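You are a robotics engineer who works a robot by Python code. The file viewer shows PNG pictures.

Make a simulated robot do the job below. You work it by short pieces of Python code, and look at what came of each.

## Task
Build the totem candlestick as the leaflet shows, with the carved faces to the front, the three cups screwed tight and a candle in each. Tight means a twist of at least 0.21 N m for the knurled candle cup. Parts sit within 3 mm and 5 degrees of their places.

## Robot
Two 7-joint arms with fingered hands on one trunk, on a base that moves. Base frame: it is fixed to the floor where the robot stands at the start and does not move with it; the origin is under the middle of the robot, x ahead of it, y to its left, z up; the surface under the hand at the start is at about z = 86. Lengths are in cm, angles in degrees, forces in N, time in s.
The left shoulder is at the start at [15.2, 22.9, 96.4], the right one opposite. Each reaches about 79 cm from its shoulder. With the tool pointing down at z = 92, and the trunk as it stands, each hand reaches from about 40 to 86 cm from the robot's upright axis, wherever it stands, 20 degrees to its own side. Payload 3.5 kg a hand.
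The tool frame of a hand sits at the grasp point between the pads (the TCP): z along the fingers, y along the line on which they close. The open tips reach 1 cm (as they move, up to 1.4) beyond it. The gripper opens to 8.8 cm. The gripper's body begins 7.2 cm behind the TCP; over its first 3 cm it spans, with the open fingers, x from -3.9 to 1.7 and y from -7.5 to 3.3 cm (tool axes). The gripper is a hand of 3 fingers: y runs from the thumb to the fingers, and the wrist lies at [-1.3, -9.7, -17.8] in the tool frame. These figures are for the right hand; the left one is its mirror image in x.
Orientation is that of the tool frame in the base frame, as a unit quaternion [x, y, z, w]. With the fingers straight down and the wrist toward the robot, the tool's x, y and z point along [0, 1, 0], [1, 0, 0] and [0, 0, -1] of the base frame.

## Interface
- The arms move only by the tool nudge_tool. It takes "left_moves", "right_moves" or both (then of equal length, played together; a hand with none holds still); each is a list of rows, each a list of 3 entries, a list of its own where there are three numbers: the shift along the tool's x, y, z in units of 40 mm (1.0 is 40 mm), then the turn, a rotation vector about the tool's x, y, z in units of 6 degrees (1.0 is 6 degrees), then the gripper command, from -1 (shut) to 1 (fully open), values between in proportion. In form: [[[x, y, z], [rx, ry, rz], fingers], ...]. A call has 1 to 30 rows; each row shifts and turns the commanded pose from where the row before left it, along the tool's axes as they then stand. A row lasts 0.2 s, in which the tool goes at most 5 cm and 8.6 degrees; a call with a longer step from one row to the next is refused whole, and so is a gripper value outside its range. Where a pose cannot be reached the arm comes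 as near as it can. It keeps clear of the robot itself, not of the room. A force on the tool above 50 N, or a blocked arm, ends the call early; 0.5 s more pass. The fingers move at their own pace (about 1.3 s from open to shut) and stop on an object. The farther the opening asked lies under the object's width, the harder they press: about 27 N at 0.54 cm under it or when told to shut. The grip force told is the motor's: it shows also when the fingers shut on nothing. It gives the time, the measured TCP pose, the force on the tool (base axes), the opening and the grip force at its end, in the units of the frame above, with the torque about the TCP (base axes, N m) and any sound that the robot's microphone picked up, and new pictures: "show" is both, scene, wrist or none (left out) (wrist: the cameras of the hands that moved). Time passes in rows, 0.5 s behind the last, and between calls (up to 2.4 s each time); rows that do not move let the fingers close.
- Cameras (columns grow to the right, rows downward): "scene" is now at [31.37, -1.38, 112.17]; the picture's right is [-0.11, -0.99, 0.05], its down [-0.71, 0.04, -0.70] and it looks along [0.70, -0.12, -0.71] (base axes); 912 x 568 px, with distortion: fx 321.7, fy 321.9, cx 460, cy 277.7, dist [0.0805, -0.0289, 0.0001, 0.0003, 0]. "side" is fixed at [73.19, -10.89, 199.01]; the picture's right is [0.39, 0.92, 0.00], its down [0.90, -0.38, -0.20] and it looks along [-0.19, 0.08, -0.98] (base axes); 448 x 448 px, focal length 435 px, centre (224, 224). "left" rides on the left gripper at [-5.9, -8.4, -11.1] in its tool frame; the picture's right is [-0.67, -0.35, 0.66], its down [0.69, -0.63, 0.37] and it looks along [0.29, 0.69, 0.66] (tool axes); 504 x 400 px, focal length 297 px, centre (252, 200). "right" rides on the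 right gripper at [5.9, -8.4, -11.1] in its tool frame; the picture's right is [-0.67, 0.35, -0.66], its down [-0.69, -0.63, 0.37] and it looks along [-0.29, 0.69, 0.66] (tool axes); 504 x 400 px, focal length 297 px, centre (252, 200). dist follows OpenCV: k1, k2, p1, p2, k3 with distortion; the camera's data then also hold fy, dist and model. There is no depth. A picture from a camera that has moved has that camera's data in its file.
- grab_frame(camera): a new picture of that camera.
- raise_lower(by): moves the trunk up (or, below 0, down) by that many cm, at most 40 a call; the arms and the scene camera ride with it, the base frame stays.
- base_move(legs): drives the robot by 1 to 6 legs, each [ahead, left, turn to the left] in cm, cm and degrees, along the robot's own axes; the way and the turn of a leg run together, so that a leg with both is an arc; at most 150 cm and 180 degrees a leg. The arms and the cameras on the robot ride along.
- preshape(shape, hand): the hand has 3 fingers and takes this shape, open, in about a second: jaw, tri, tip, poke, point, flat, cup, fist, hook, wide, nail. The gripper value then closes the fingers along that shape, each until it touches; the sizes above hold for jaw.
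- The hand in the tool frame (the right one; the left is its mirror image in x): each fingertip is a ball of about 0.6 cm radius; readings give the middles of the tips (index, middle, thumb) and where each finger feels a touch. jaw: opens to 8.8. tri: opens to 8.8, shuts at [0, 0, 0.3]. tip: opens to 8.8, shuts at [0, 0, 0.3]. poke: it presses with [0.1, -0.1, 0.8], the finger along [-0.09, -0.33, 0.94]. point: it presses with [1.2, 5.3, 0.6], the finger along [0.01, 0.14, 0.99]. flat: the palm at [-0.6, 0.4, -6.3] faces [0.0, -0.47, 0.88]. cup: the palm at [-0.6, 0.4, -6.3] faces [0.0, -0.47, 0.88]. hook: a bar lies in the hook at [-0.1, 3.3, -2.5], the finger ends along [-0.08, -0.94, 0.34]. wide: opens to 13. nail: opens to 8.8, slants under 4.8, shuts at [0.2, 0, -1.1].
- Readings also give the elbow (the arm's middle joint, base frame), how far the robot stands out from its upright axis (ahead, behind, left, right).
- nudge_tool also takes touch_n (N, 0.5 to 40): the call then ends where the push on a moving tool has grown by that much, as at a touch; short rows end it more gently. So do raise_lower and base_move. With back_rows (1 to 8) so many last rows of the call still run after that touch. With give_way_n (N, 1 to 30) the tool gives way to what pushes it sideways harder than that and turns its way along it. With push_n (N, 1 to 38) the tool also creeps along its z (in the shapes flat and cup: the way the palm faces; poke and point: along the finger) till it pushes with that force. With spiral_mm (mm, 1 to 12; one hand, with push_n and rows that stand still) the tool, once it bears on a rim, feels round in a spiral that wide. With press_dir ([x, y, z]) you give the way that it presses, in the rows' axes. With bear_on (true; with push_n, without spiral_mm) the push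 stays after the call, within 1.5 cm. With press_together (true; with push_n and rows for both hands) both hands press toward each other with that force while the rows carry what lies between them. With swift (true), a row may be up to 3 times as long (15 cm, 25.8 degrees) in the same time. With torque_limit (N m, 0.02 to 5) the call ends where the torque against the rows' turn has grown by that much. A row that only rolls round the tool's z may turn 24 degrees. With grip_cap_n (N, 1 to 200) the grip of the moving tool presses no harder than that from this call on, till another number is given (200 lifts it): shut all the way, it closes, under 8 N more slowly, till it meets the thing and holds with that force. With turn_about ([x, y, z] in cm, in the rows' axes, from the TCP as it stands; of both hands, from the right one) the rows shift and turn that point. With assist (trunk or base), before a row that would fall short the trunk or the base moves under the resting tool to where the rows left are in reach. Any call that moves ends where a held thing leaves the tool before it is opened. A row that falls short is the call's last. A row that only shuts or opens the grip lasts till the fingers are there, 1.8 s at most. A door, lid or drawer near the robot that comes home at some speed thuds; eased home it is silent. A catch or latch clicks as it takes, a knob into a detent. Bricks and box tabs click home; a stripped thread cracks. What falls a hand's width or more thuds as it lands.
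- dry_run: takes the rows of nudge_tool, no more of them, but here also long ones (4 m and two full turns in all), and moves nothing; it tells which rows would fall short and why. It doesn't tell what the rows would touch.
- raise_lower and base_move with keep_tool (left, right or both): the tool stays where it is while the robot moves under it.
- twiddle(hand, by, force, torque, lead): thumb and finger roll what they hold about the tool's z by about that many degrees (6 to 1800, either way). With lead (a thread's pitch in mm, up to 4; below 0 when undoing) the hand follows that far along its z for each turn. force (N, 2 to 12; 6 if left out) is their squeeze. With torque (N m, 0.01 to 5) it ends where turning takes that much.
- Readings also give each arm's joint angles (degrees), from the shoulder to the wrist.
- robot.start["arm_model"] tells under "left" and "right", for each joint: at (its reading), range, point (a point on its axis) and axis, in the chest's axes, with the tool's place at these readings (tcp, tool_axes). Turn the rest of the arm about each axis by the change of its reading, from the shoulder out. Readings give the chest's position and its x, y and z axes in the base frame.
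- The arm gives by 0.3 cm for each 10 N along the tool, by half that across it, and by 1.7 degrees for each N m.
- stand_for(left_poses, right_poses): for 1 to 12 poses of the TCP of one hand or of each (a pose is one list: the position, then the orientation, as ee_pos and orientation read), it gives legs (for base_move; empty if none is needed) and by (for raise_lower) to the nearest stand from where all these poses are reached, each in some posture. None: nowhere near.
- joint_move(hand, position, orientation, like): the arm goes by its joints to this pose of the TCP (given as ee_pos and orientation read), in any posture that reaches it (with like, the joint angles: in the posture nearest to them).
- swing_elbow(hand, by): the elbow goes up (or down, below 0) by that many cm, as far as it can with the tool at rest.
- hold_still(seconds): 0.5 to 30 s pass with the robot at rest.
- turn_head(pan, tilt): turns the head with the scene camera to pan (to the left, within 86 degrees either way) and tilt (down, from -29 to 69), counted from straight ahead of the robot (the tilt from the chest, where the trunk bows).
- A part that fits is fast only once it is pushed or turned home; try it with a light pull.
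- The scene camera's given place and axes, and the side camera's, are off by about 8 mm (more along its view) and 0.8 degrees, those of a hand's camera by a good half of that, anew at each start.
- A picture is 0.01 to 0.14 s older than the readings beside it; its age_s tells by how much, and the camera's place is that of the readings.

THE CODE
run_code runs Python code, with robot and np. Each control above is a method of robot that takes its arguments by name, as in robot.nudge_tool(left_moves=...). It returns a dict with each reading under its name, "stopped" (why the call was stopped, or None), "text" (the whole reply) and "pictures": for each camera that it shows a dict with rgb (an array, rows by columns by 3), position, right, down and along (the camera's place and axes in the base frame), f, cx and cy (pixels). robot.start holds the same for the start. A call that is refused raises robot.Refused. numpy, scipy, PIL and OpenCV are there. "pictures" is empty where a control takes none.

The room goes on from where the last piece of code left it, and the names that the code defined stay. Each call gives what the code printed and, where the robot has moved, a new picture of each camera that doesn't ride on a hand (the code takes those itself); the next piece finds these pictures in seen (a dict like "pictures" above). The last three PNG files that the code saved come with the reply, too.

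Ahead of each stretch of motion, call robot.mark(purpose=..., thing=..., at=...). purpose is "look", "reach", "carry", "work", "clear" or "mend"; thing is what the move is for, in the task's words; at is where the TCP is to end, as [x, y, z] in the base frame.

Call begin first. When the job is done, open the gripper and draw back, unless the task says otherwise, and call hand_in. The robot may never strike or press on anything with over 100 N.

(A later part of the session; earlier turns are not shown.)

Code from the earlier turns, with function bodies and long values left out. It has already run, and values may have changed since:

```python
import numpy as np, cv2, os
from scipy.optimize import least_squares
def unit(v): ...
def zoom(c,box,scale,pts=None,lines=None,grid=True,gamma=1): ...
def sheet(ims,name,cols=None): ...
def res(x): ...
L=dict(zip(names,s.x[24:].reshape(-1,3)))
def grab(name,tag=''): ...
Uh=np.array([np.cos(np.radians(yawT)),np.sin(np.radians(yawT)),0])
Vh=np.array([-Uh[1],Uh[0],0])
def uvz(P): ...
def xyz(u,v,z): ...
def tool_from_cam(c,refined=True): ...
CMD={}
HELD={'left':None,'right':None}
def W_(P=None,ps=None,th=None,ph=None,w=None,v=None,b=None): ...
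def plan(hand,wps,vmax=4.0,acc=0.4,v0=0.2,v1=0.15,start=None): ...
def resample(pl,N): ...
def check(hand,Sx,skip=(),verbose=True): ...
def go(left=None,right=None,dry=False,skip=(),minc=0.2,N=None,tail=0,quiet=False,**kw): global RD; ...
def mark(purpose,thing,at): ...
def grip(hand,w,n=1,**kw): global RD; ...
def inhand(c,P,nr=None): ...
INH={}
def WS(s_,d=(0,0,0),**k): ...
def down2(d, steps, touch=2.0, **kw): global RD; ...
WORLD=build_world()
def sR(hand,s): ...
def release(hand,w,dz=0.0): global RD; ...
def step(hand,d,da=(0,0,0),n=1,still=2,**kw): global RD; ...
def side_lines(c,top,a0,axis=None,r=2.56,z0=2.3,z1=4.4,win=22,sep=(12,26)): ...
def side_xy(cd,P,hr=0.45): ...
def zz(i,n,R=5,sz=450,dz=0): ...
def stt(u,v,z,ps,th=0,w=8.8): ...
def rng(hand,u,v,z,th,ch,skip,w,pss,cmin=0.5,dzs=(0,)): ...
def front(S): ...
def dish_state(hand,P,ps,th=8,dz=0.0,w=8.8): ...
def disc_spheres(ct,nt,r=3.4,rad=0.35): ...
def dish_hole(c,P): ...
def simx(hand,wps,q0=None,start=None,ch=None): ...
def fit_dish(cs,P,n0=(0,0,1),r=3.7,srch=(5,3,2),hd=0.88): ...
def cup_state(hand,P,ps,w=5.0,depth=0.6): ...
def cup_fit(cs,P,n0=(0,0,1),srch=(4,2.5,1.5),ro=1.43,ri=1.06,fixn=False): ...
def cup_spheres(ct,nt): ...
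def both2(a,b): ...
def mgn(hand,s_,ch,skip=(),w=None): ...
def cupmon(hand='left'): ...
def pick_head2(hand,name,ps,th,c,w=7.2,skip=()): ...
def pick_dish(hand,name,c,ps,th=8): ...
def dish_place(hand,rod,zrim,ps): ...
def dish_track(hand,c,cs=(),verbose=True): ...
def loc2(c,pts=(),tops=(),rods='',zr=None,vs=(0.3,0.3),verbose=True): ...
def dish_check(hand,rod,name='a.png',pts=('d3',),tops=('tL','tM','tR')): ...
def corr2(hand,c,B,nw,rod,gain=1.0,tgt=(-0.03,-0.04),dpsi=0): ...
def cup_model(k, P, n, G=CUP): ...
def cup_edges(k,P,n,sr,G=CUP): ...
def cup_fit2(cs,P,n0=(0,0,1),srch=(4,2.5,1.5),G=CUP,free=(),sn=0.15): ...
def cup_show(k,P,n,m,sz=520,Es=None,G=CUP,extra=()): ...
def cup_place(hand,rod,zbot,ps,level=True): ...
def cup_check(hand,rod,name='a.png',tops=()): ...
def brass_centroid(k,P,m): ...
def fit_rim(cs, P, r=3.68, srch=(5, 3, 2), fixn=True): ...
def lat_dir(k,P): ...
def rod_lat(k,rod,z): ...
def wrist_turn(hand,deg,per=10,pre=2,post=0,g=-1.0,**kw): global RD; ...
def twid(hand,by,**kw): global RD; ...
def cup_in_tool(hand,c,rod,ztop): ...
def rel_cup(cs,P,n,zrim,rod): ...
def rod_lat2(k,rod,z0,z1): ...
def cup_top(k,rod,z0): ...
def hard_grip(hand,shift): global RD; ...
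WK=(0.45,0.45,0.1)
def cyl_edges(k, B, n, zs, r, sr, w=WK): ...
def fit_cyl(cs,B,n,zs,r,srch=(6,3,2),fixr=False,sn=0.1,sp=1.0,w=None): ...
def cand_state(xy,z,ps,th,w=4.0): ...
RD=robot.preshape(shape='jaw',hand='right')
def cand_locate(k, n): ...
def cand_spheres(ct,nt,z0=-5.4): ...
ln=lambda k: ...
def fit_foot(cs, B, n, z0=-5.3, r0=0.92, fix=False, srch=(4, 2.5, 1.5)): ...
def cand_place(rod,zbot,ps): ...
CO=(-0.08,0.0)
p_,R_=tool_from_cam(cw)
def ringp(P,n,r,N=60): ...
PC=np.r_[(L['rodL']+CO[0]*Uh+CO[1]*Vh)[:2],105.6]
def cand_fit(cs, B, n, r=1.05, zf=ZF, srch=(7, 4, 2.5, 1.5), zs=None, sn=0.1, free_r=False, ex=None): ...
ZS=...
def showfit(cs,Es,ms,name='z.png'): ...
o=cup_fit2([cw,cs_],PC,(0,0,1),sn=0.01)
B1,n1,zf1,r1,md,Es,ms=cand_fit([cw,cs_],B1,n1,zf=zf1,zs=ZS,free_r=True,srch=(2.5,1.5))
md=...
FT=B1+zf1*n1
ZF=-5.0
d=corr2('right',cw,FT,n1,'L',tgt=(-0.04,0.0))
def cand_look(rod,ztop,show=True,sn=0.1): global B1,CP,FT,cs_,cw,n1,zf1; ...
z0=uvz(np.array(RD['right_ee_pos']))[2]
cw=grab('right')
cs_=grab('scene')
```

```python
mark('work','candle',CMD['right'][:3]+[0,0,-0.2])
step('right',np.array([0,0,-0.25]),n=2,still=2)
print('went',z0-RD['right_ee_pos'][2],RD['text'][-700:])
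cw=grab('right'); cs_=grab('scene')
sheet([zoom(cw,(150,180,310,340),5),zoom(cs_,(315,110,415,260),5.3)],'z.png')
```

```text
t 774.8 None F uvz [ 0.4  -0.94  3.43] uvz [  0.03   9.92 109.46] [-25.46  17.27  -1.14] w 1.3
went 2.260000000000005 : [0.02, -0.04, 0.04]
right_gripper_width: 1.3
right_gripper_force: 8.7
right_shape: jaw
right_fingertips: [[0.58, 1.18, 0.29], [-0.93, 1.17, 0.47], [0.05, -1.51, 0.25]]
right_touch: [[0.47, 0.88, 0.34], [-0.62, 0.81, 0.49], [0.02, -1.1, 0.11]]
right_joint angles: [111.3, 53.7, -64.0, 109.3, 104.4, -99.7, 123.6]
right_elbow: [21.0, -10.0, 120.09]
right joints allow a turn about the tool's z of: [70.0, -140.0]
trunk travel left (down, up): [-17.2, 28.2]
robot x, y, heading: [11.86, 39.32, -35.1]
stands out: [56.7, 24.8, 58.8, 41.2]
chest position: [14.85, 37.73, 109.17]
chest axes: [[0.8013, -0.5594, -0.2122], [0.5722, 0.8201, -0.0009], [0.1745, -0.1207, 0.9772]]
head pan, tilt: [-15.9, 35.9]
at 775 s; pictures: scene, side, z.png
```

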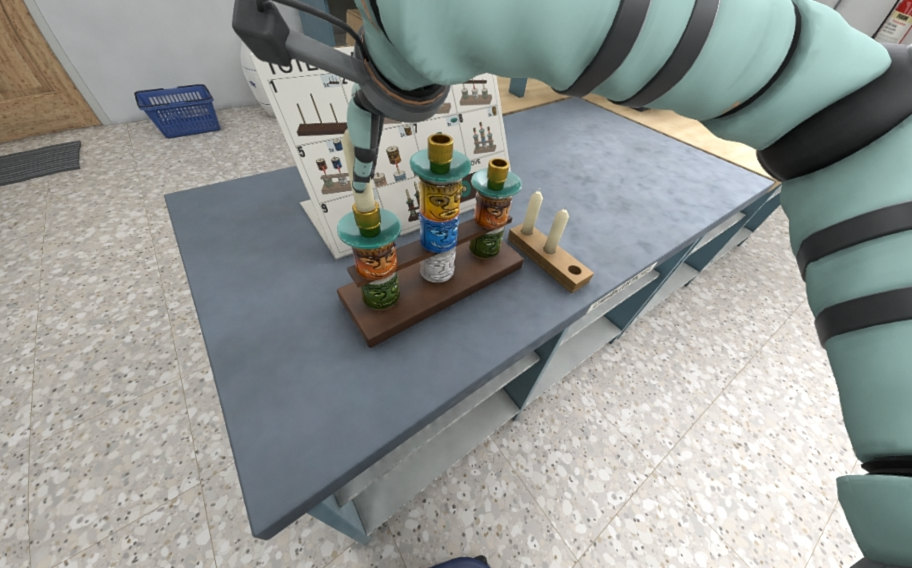

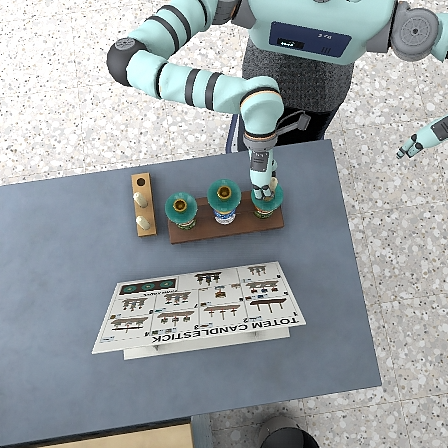

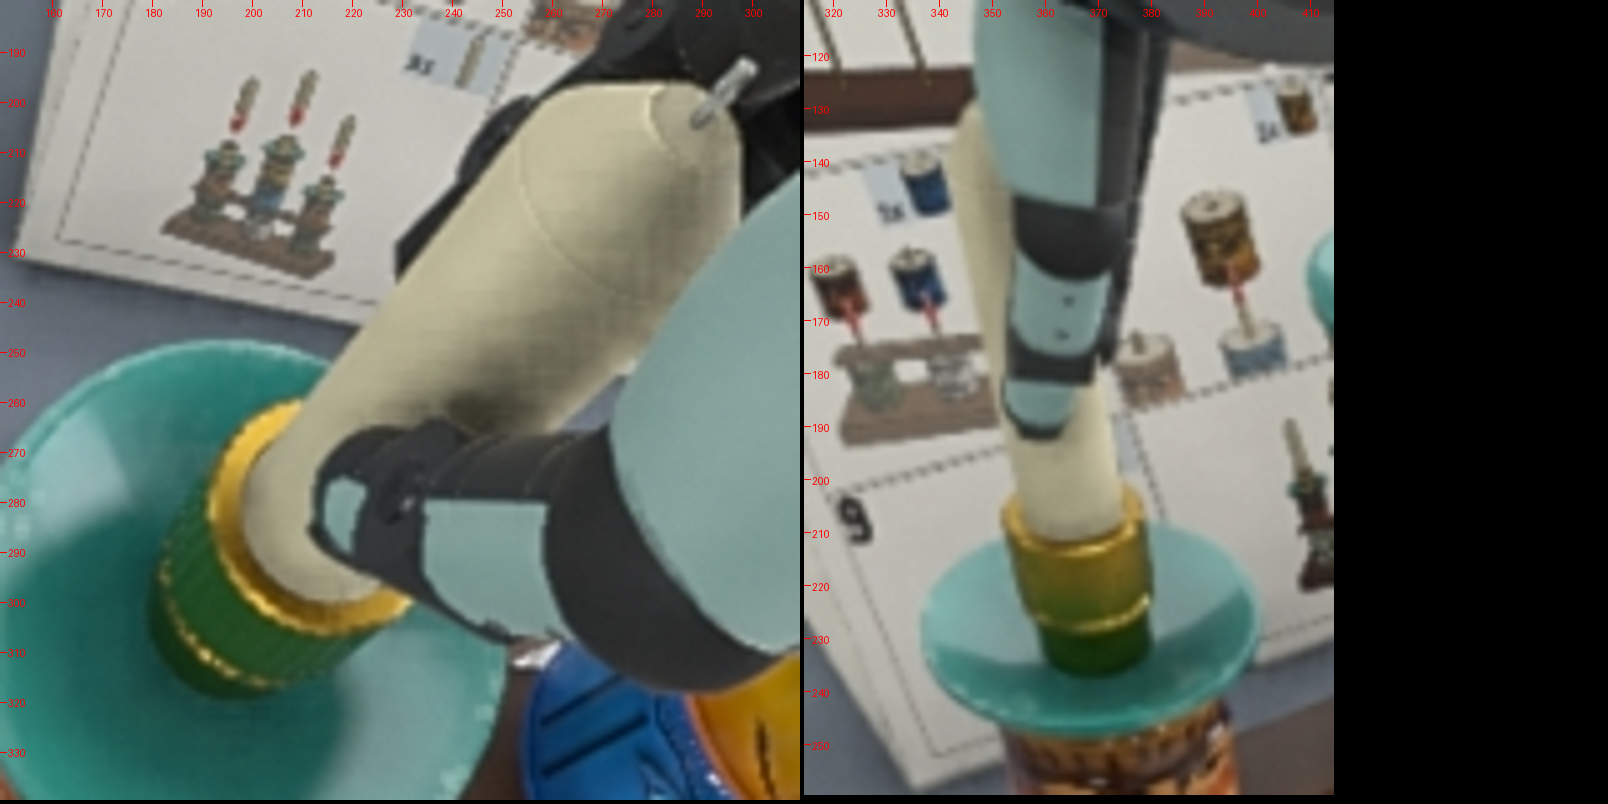

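```python
def add_cand(rod,ztop):
    xy=(L['rod'+rod]+CO[0]*Uh+CO[1]*Vh)[:2]; WORLD['k'+rod]=('cyl',xy,1.05,ztop-1,ztop-1.8+10.0); WORLD['wick'+rod]=('cyl',xy,0.3,ztop-1,ztop-1.8+11.4)
add_cand('L',105.62)
s0=CMD['right'].copy(); s0[6]=4.2; zt=sR('right',s0)[:,2]
TH2=21
sg=cand_state(L['k2'],92.4,-30,TH2,w=4.2); zg=sR('right',sg)[:,2]
wr=[W_(s0[:3]-zt*4,b=2,v=2.5),W_(s0[:3]-zt*8.5+[0,0,0],b=3),W_(xyz(-8.5,1,119),b=5),W_(xyz(-9,-16,111),ps=-30,th=TH2,ph=0,b=6),WS(sg,-zg*8,b=2,v=3),WS(sg,-zg*6.5,v=1.5)]
Hs=HELD['right']; HELD['right']=None
X,T=plan('right',wr,start=s0); Sx=resample((X,T),int(np.ceil(T[-1]))); check('right',Sx,('table',))
for i in range(0,len(Sx)): print(i,uvz(Sx[i][:3]),round(check('right',Sx[i:i+1],('table',),False),2),end='; ')
HELD['right']=Hs
```

```text
right rows 16 clear [(0.8, 'kL', 17, 0), (2.3, 'k2', 10, 16), (2.5, 'wickL', 10, 3), (2.9, 'wick2', 10, 15)] ik 0.0 q [ 70.  94. -53. 102. 106. -57.  62.]
0 [ -0.22  10.15 109.25] 0.8; 1 [ -0.45   9.71 110.82] 0.9; 2 [ -0.82   9.   113.38] 0.9; 3 [ -1.62   7.79 116.65] 2.5; 4 [ -4.05   5.32 117.97] 5.3; 5 [ -6.57   2.57 118.41] 6.8; 6 [ -8.2   -0.76 117.93] 7.5; 7 [ -8.65  -4.22 116.54] 7.7; 8 [ -8.75  -7.63 114.94] 8.6; 9 [ -8.85 -11.03 113.33] 8.6; 10 [ -8.85 -14.09 111.48] 8.2; 11 [ -8.69 -16.59 109.33] 8.0; 12 [ -8.43 -18.56 107.02] 7.6; 13 [ -8.11 -20.14 104.67] 5.4; 14 [ -7.78 -21.67 102.32] 3.9; 15 [ -7.45 -22.76 100.12] 2.9; 16 [ -7.21 -22.59  98.8 ] 2.3;
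at 775 s; pictures: none, as the robot has not moved
```

```python
mark('clear','candle',s0[:3]-zt*8.5)
release('right',4.2)
mark('reach','candle',sg[:3])
go(right=wr,skip=('table',),minc=0.4,tail=1)
cw=grab('right'); cs_=grab('scene'); loc2(cw); loc2(cs_)
zs=np.linspace(-2.8,3.8,20)
Bk,nk,rk,md,nn_,Es=fit_cyl([cw,cs_],L['k2'],[0,0,1.],zs,1.05,srch=(5,3,2),fixr=True,sn=0.03,w=WK)
print('k2',uvz(Bk),nk@Uh,nk@Vh,md,nn_)
ims=[]
for k in(cw,cs_):
    ls=cyl_edges(k,Bk,nk,zs,1.05,None); a=np.concatenate(ls); lo=a.min(0)-25; hi=a.max(0)+25; ims.append(zoom(k,(*lo,*hi),700/max(hi-lo),lines=ls))
ims.append(zoom(cs_,(315,110,415,260),4.6))
sheet(ims,'z.png')
```

```text
right released t 776.7 None w 3.98 F [1.1, -0.2, 0.2] []
right rows 17 clear [(0.8, 'kL', 17, 0), (2.3, 'k2', 10, 16), (2.5, 'wickL', 10, 3), (2.9, 'wick2', 10, 15)] ik 0.0 q [ 70.  94. -53. 102. 106. -57.  62.]
right t 781.0 uvz [ -7.25 -22.56  98.7 ] ang [-30.78  21.1   -0.27] w 4.0 gf 0.1 dev [-0.03  0.04 -0.1  -0.78  0.1  -0.27] F [0.0, 0.5, 0.5] T [0.01, 0.0, -0.01] q [71.8, 95.6, -55.1, 104.1, 104.2, -56.1, 64.4]
   right joints allow a turn about the tool's z of : [90.0, -100.0]
right  dv [-0.11 -0.05  0.1   0.01  0.08  0.09] n 10 rms 0.32
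scene  dv [-0.06  0.04 -0.03 -0.01  0.03 -0.04] n 27 rms 0.3
k2 [ -6.11 -20.66  92.  ] 0.010317726835904917 -0.006328232296789415 0.12 58
at 781 s; pictures: scene, side
```

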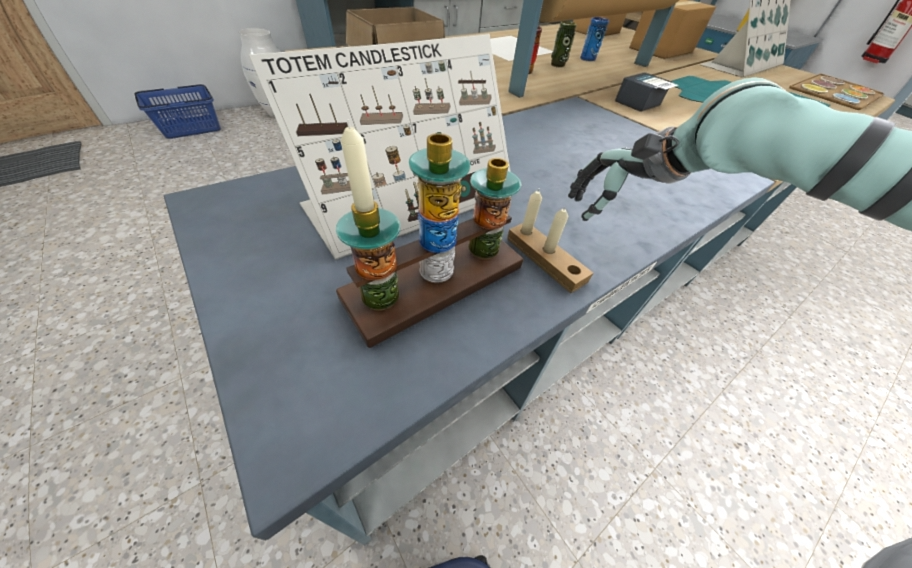

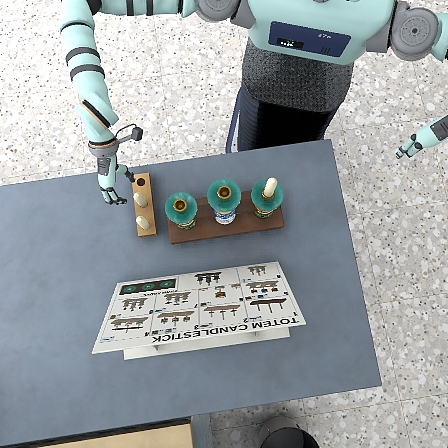

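```python
def cand_outline(k,foot,n,r=1.05,h1=9.2,h2=10.6,r2=0.4):
    n=unit(n); ls=cyl_edges(k,foot,n,np.linspace(1.8,h1,8),r,None); ls+= [k.proj(ringp(foot+n*h1,n,r)),k.proj(ringp(foot+n*h2,n,r2))]; return ls
FL=np.r_[(L['rodL']-0.05*Uh)[:2],105.62-1.8]
b,n_,r_,md,nn_,Es=fit_cyl([cs_],FL+[0,0,1.8],[0,0,1.],np.linspace(0.8,7,20),1.05,srch=(4,3,2),fixr=True,sn=0.1,sp=0.05,w=None)
print(uvz(b),'lateral lean deg',np.degrees(n_@lat_dir(cs_,b)),md,nn_)
ims=[zoom(cs_,(325,115,405,250),6,lines=cand_outline(cs_,FL,[0,0,1.]))]
F2=np.r_[Bk[:2],92-5.0]
ls=cand_outline(cs_,F2,[0,0,1.]); ims.append(zoom(cs_,(520,180,600,275),8,lines=ls))
ls=cand_outline(cw,F2,[0,0,1.]); a=np.concatenate(ls); lo=a.min(0)-25; hi=a.max(0)+25; ims.append(zoom(cw,(*lo,*hi),700/max(hi-lo),lines=ls))
sheet(ims,'y.png')
```

```text
[ -0.06   9.99 105.62] lateral lean deg -0.06705307199092127 0.11 38
at 781 s; pictures: y.png
```

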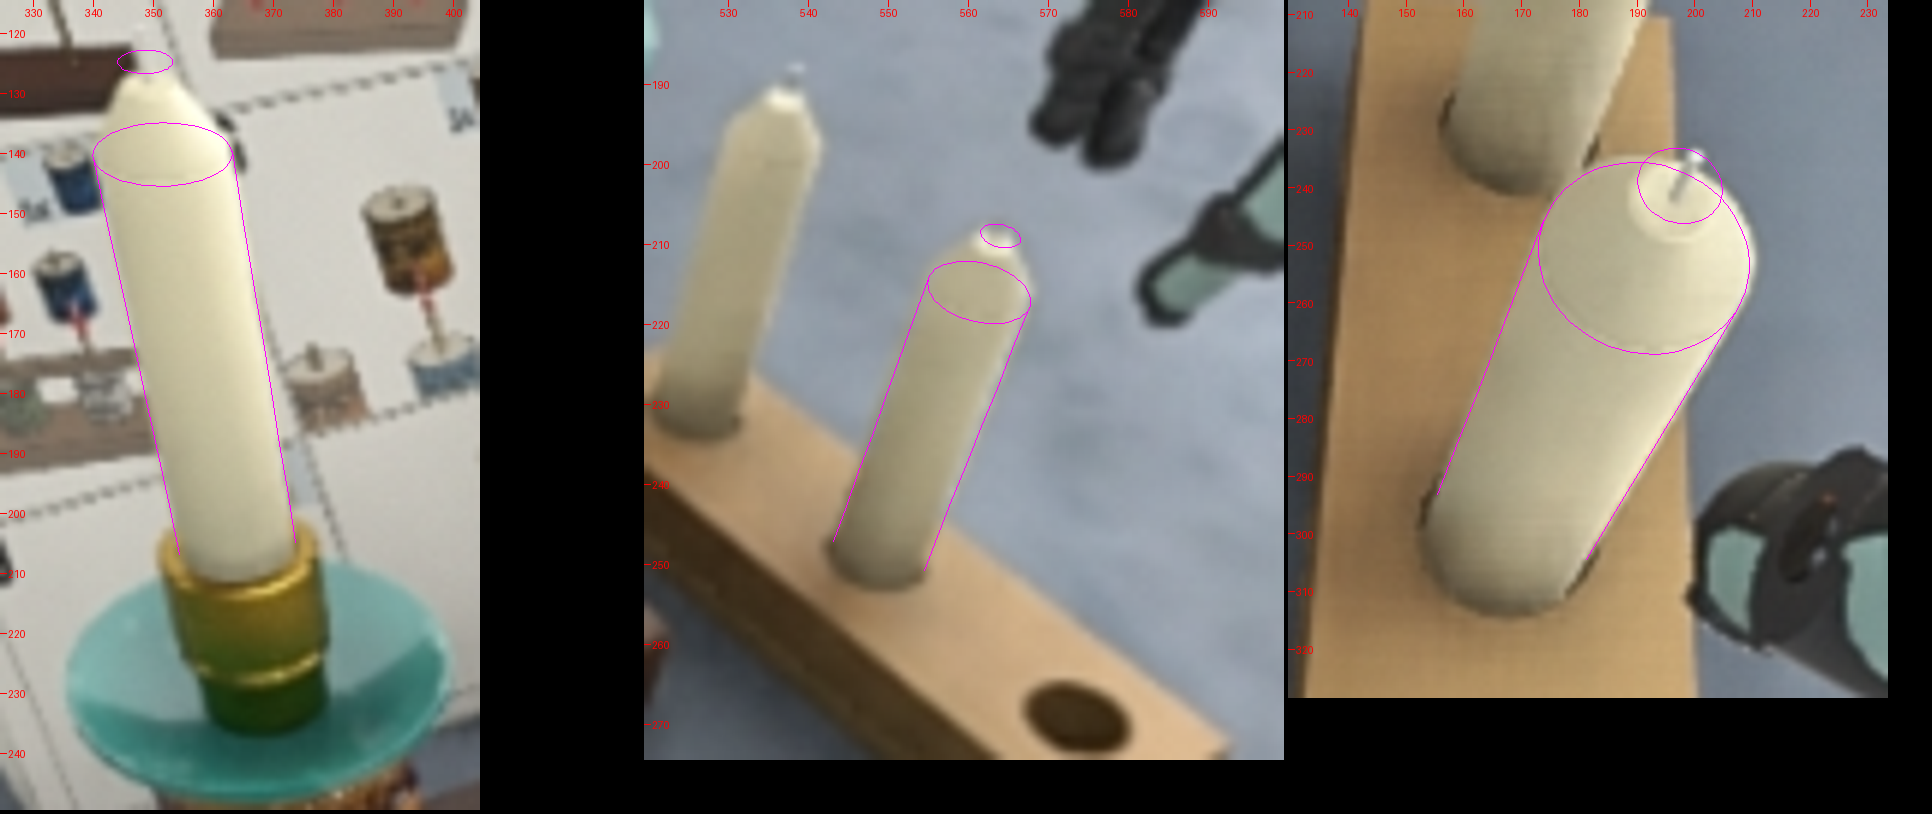

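```python
p_,R_=tool_from_cam(cw); off=p_-CMD['right'][:3]; print('off uv',off@Uh,off@Vh,off[2])
sg=cand_state(Bk,92.4,-30,TH2,w=4.2); sg[:2]-=off[:2]*0.7
mark('reach','candle',sg[:3])
go(right=[WS(sg,-zg*1.5,b=1,v=2),WS(sg,v=1.2)],skip=('table',),minc=0.4,tail=1)
grip('right',0,grip_cap_n=9)
cw=grab('right'); cs_=grab('scene'); loc2(cw); loc2(cs_)
Bk2,nk2,rk,md,nn_,Es=fit_cyl([cw,cs_],Bk,[0,0,1.],zs,1.05,srch=(5,3,2),fixr=True,sn=0.03,sp=0.1,w=WK)
print('k2',uvz(Bk2),nk2@Uh,nk2@Vh,md,nn_,inhand(cw,Bk2,nk2))
ls=cand_outline(cw,Bk2-5*nk2,nk2); a=np.concatenate(ls); lo=a.min(0)-25; hi=a.max(0)+25; zoom(cw,(*lo,*hi),800/max(hi-lo),lines=ls).save('x.png')
```

```text
off uv -0.22318134021296507 0.014387504043972096 -0.029994461948803064
right rows 5 clear [(0.9, 'k2', 0, 3)] ik 0.0 q [ 68.  90. -58. 104.  93. -50.  68.]
right t 782.4 uvz [ -5.99 -20.67  92.69] ang [-30.78  21.1   -0.27] w 4.0 gf 0.1 dev [-0.06 -0.01 -0.04 -0.78  0.1  -0.27] F [-0.1, 0.6, 0.8] T [0.02, -0.02, 0.01] q [67.1, 90.4, -57.4, 106.1, 90.8, -50.1, 71.5]
   right joints allow a turn about the tool's z of : [110.0, -110.0]
right t 784.0 stop: None pos [40.22, -20.18, 92.66] w 1.28 gf 8.7 F [0.2, -0.3, -0.1] tips [[0.52, 1.11, 0.35], [-0.93, 1.07, 0.3], [0.0, -1.59, 0.3]]
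   left_mean force : [0.13, 0.1, 0.01]
   right_mean force : [0.24, -0.08, 0.4]
   right_touch : [[0.39, 0.7, 0.34], [-0.73, 0.83, 0.36], [-0.01, -1.2, 0.18]]
right  dv [-0.04  0.06  0.02 -0.06  0.02  0.04] n 2 rms 0.17
scene  dv [-0.05  0.04 -0.03 -0.02  0.04 -0.04] n 27 rms 0.32
k2 [ -6.03 -20.72  92.  ] -0.02180062616887059 -0.0014563298173302904 0.14 30 (array([-0.34,  0.08,  0.56]), array([ 0.35, -0.01, -0.94]))
at 784 s; pictures: scene, side, x.png
```

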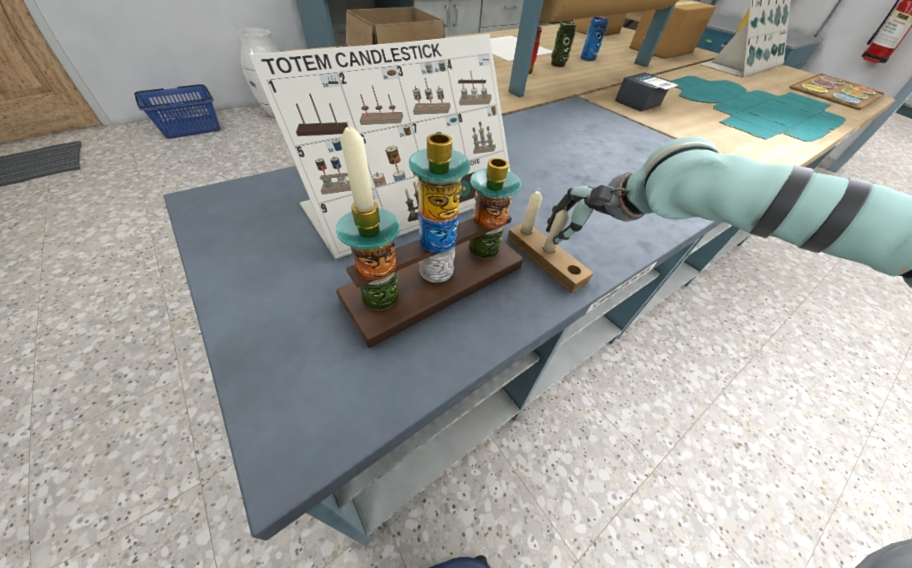

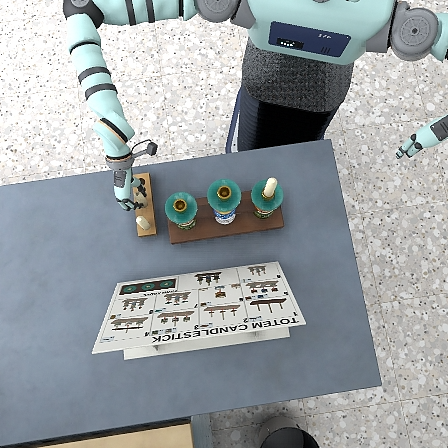

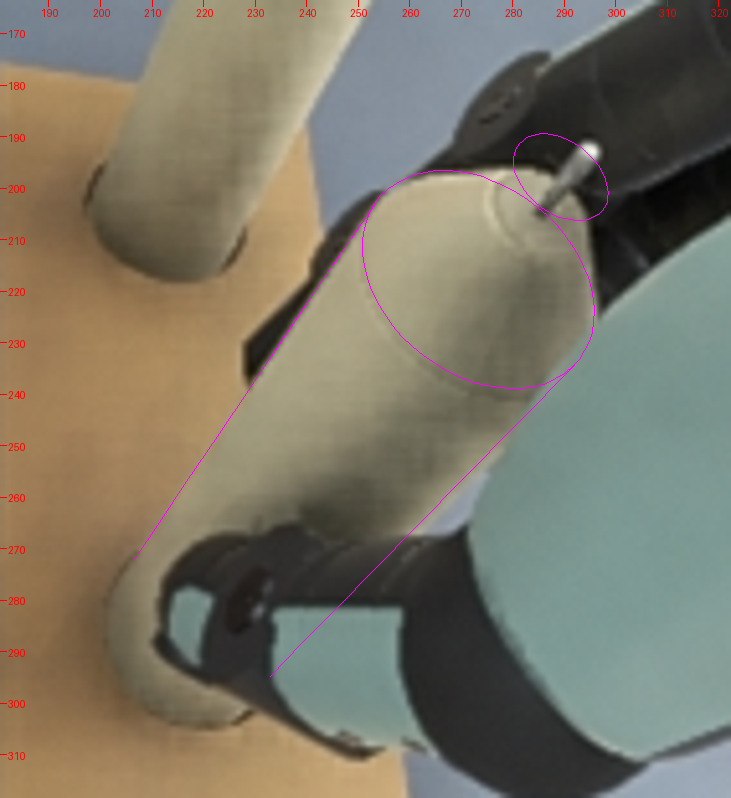

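```python
INH['right']=(np.array([-0.29,-0.03,0.60]),unit([0.335,0,-0.94])); ZF=-5.0
HELD['right']=cand_spheres(*INH['right'],z0=-5.1); WORLD.pop('k2'); WORLD.pop('wick2')
s0=CMD['right'].copy()
sq=cand_place('M',112.0,-27); print(sq,uvz(sq[:3]))
wr=[WS(s0,(0,0,2.4),b=0.5,v=0.9),WS(s0,(0,0,9),b=4,v=3.2),W_(xyz(-7,-16.5,114),b=6,v=3.6),W_(xyz(-2.5,-5,120.3),ps=sq[3],th=sq[4],b=4,v=3.3),WS(sq,(0,0,1.8),b=1.3,v=2.2),WS(sq,v=1.0)]
Sx=go(right=wr,skip=('table','rack'),minc=0.3,tail=1,dry=True)['right']
for i in range(0,len(Sx)): print(i,uvz(Sx[i][:3]),round(check('right',Sx[i:i+1],('table','rack'),False),2),end='; ')
```

```text
[ 51.08  -1.52 117.66 -27.    19.62   0.     0.  ] [ -0.02   0.05 117.66]
right rows 18 clear [(0.6, 'cM', 55, 17), (2.2, 'k1', 13, 0), (5.7, 'dR', 55, 8), (6.0, 'dM', 55, 12)] ik 0.02 q [ 113.   65.  -59.   97.  116. -100.  104.]
every row is in reach
right fingertips at the last pose, as now bent (base frame): [[52.3, -1.9, 117.5], [51.5, -2.9, 116.9], [50.0, -0.5, 117.3]]
0 [ -5.93 -20.65  92.73] 2.2; 1 [ -5.93 -20.65  93.6 ] 2.2; 2 [ -5.93 -20.65  94.46] 2.2; 3 [ -5.93 -20.65  95.84] 2.3; 4 [ -5.93 -20.64  98.66] 3.3; 5 [ -6.01 -20.34 101.8 ] 3.9; 6 [ -6.22 -19.53 105.03] 5.1; 7 [ -6.5  -18.43 108.28] 5.8; 8 [ -6.59 -17.04 111.38] 5.7; 9 [ -6.23 -15.07 114.02] 6.4; 10 [ -5.48 -12.67 116.03] 6.1; 11 [ -4.48 -10.06 117.53] 6.5; 12 [ -3.46  -7.45 118.92] 6.0; 13 [ -2.43  -4.99 119.79] 4.5; 14 [ -1.44  -2.84 119.93] 3.2; 15 [ -0.52  -0.96 119.62] 2.5; 16 [ -0.04   0.01 118.63] 1.5; 17 [ -0.02   0.05 117.66] 0.6; 18 [ -0.02   0.05 117.66] 0.6;
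at 784 s; pictures: scene, side
```

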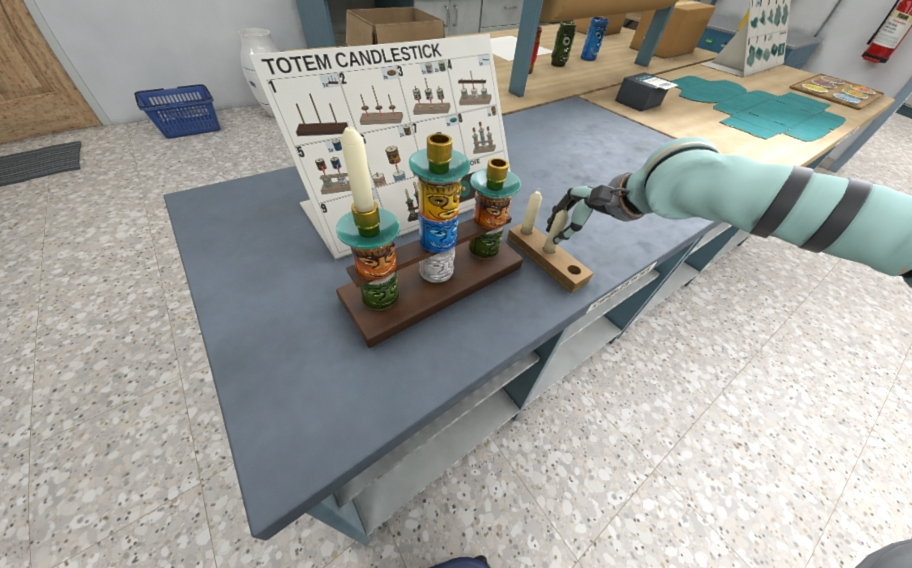

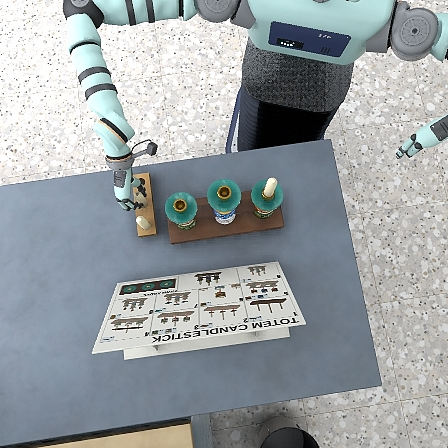

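```python
mark('carry','candle',sq[:3])
go(right=wr,skip=('table','rack'),minc=0.3,tail=1)
cand_look('M',111.06)
```

```text
right rows 18 clear [(0.6, 'cM', 55, 17), (2.2, 'k1', 13, 0), (5.7, 'dR', 55, 8), (6.0, 'dM', 55, 12)] ik 0.02 q [ 113.   65.  -59.   97.  116. -100.  104.]
right t 787.9 uvz [  0.02   0.03 117.54] ang [-27.49  19.55  -0.32] w 1.24 gf 8.7 dev [ 0.03 -0.03 -0.12 -0.49 -0.07 -0.32] F [0.6, 0.8, -1.1] T [0.01, -0.02, 0.0] q [112.9, 64.7, -57.9, 98.0, 115.7, -101.2, 106.2]
   right_touch : [[0.33, 0.83, 0.31], [-0.8, 0.8, 0.41], [-0.09, -1.26, 0.26]]
   right joints allow a turn about the tool's z of : [70.0, -110.0]
right  dv [-0.03 -0.02 -0.03  0.04  0.01 -0.23] n 20 rms 0.18
scene  dv [-0.04  0.04 -0.03 -0.02  0.03 -0.05] n 25 rms 0.29
pred foot [  0.04  -0.08 111.88] | foot [ -0.01   0.22 111.99] n uv -0.094 -0.004 zf -4.92 md 0.14 inhand (array([-0.28, -0.58,  0.6 ]), array([ 0.29, -0.08, -0.95]))
cup [ -0.06  -0.02 111.09] (0.36, 114) foot-cup [0.06 0.25 0.89] lat [0.22, 0.23]
at 788 s; pictures: scene, side, z.png, f.png
```

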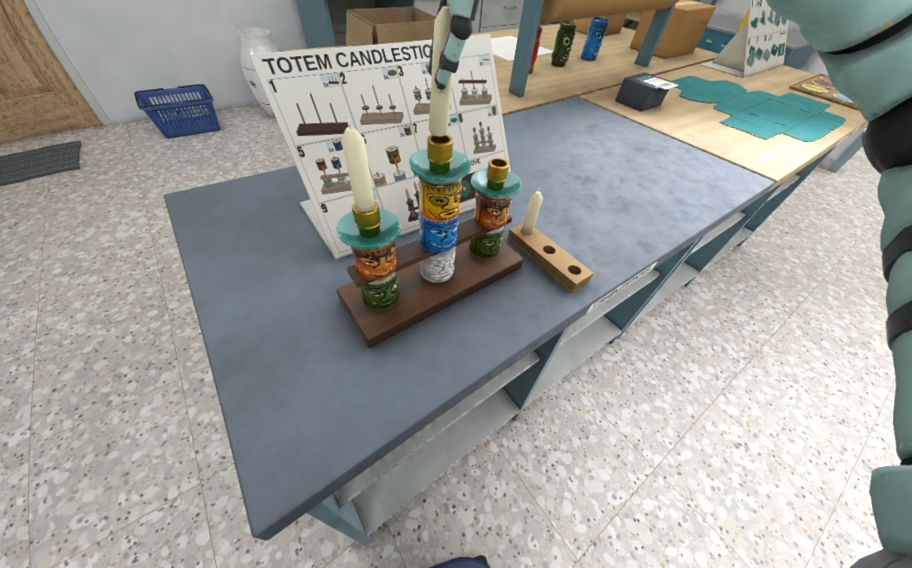

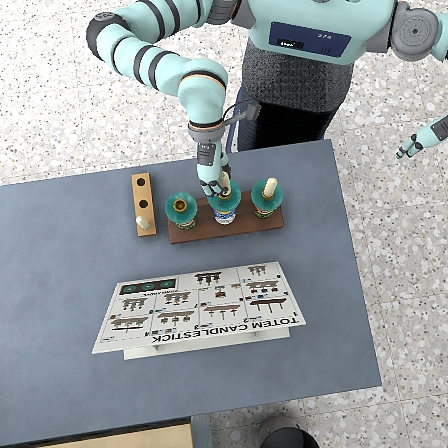

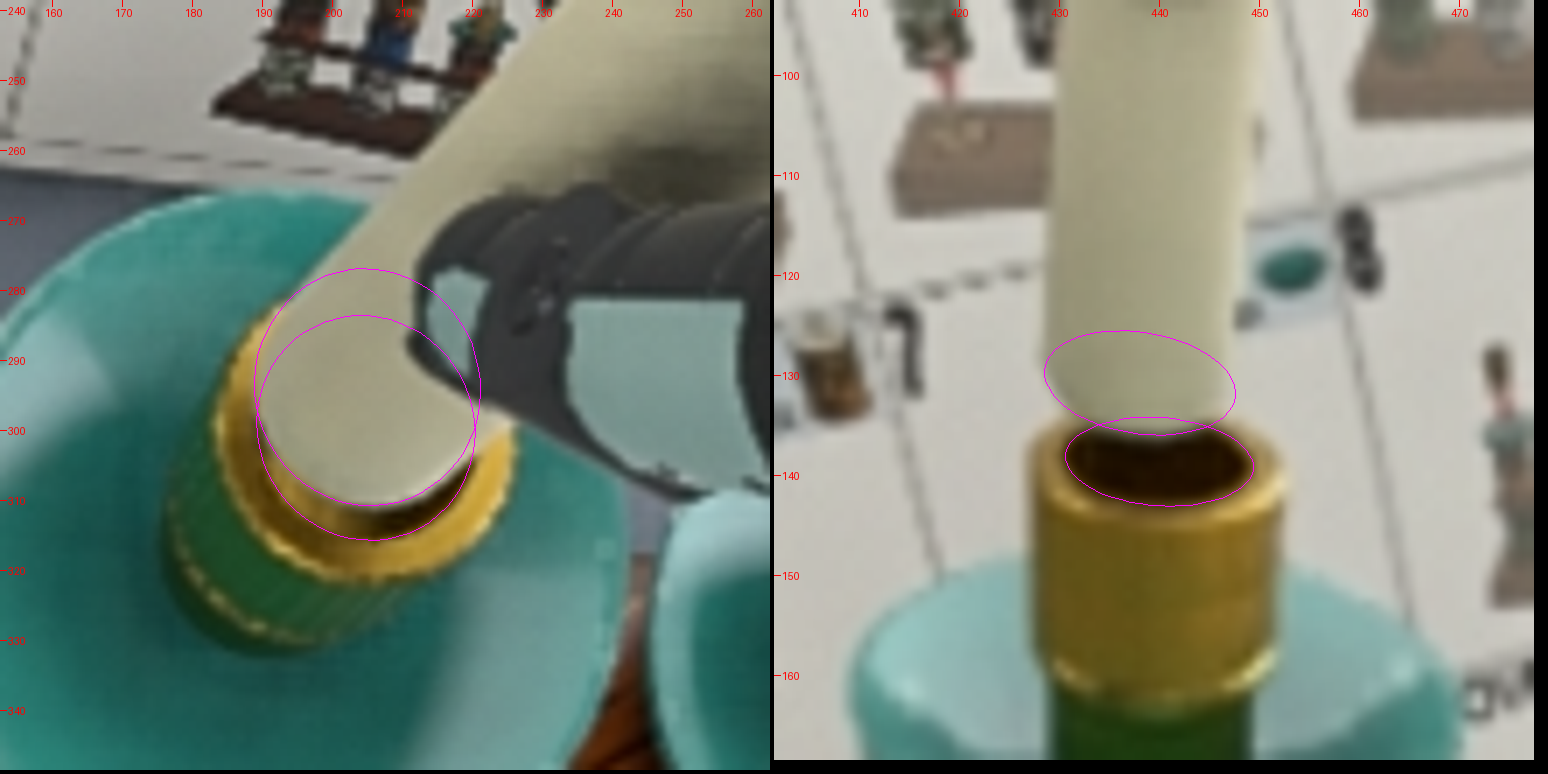

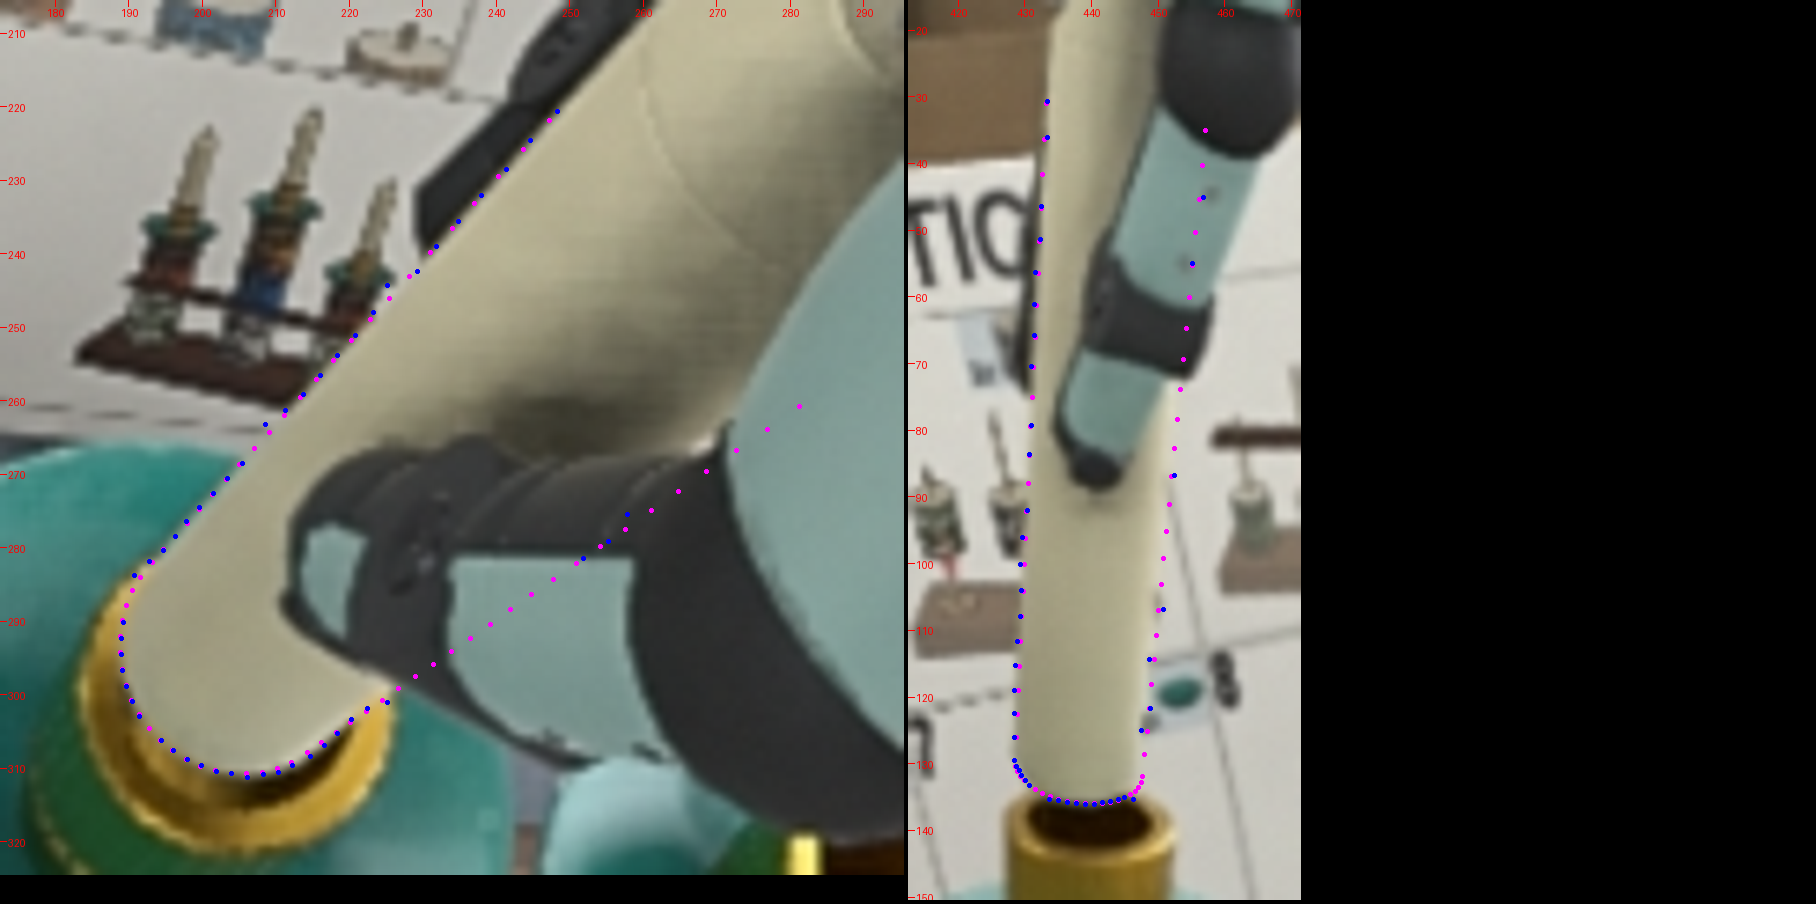

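```python
def cand_axis(FT,n1,B1):
    # lean across the view from the pictures, along the view from the pinch centre
    T=np.array(RD['right_touch']); p_,R_=tool_from_cam(cw)
    def f(a):
        n=unit([a[0],a[1],1.]); ft=R_.T@(FT-p_); nt=R_.T@n
        d=[np.linalg.norm(np.cross(t-ft,nt))-1.05 for t in T]
        l=lat_dir(cs_,FT)
        return np.r_[np.array(d)/0.08,(n-n1)@l/0.004]
    s=least_squares(f,[0,0.]); n=unit([*s.x,1.]); print('res',s.fun,'n uv %.3f %.3f'%(n@Uh,n@Vh),'inhand',inhand(cw,FT+5*n,n)); return n
n2=cand_axis(FT,n1,B1)
csd=grab('side')
ls=cand_outline(csd,FT,n2); a=np.concatenate(ls); lo=a.min(0)-15; hi=a.max(0)+15
im1=zoom(csd,(*lo,*hi),700/max(hi-lo),lines=ls)
ims=[im1]
for n_ in(n2,n1):
    ls=cand_outline(cw,FT,n_,h2=10.35); a=np.concatenate(ls); lo=a.min(0)-15; hi=a.max(0)+15; ims.append(zoom(cw,(*lo,*hi),600/max(hi-lo),lines=ls))
sheet(ims,'y.png')
```

```text
res [0.83 0.3  0.94 0.11] n uv -0.020 -0.053 inhand (array([-0.3 , -0.15,  0.49]), array([ 0.28,  0.01, -0.96]))
at 788 s; pictures: y.png
```

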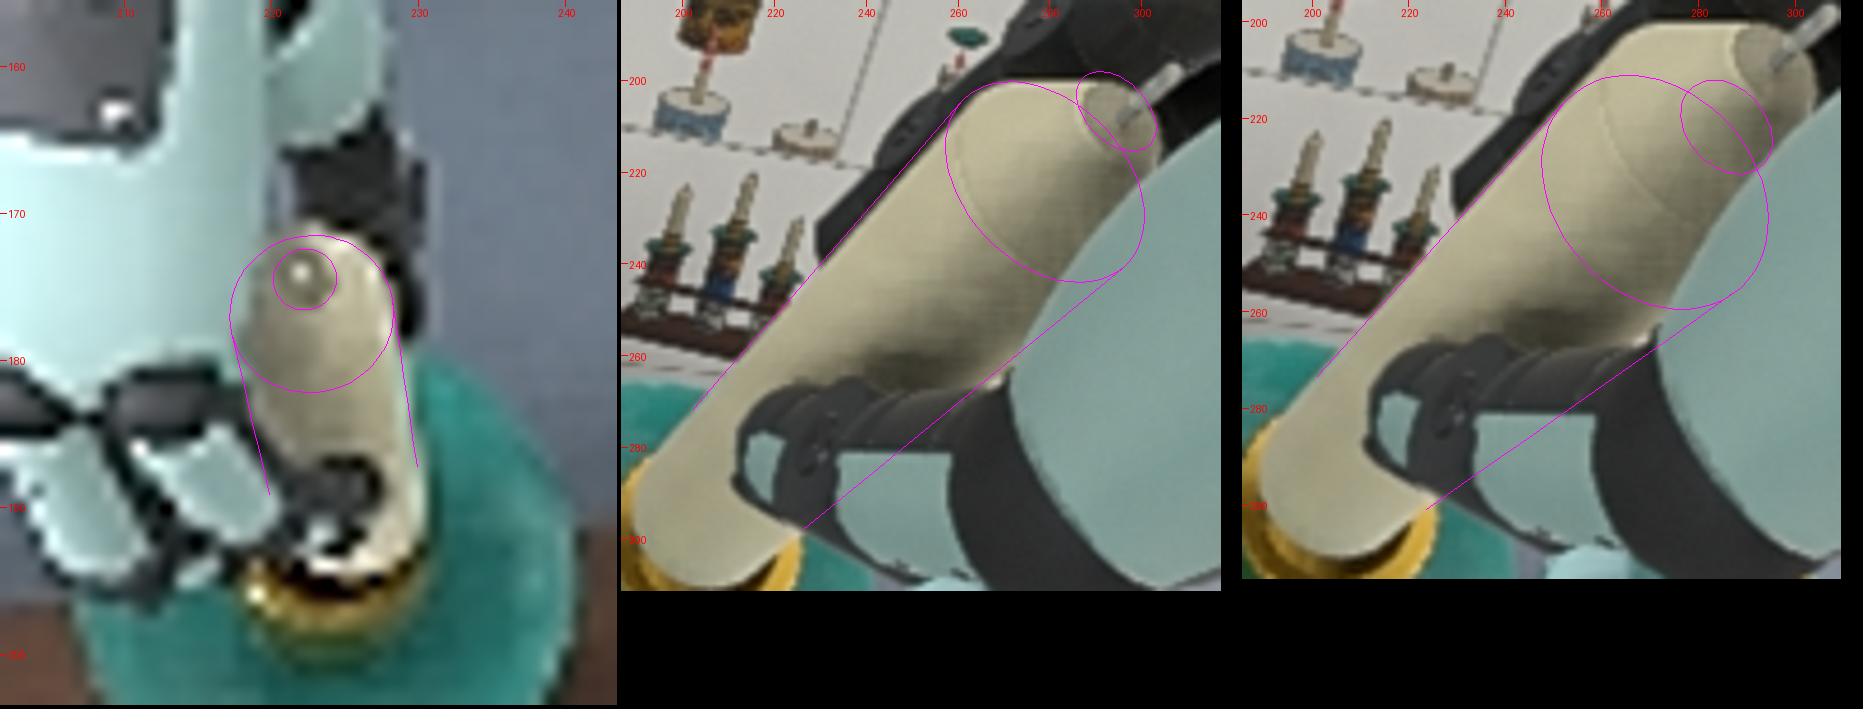

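```python
INH['right']=inhand(cw,FT+5*n2,n2)
d=corr2('right',cw,FT,n2,'M',gain=0.85,tgt=(-0.055,-0.01))
mark('carry','candle',CMD['right'][:3]+d[:3]+[0,0,-0.4])
step('right',d[:3]+[0,0,-0.4],d[3:],n=3,still=1)
cand_look('M',111.06,show=False,sn=0.02)
n2=cand_axis(FT,n1,B1)
```

```text
corr uv 0.04391439047829803 0.019350419347220364 [ 0.    0.03 -2.73 -0.36]
t 789.6 None F uvz [ 0.22  0.78 -0.3 ] uvz [  0.08  -0.14 117.16] [-27.32  17.07  -0.76] w 1.25
right  dv [ 0.12  0.    0.1  -0.14  0.05 -0.03] n 21 rms 0.38
scene  dv [-0.04  0.05 -0.02 -0.02  0.04 -0.04] n 25 rms 0.25
pred foot [  0.04  -0.   111.6 ] | foot [  0.02  -0.04 111.56] n uv -0.024 0.015 zf -5.04 md 0.18 inhand (array([-0.27, -0.29,  0.5 ]), array([ 0.29, -0.01, -0.96]))
cup [ -0.05   0.   111.1 ] (0.38, 112) foot-cup [ 0.07 -0.04  0.46] lat [0.02, 0.0]
res [-0.21 -0.59 -0.72 -0.02] n uv -0.015 0.009 inhand (array([-0.29, -0.24,  0.54]), array([ 0.29, -0.  , -0.96]))
at 790 s; pictures: scene, side, z.png
```

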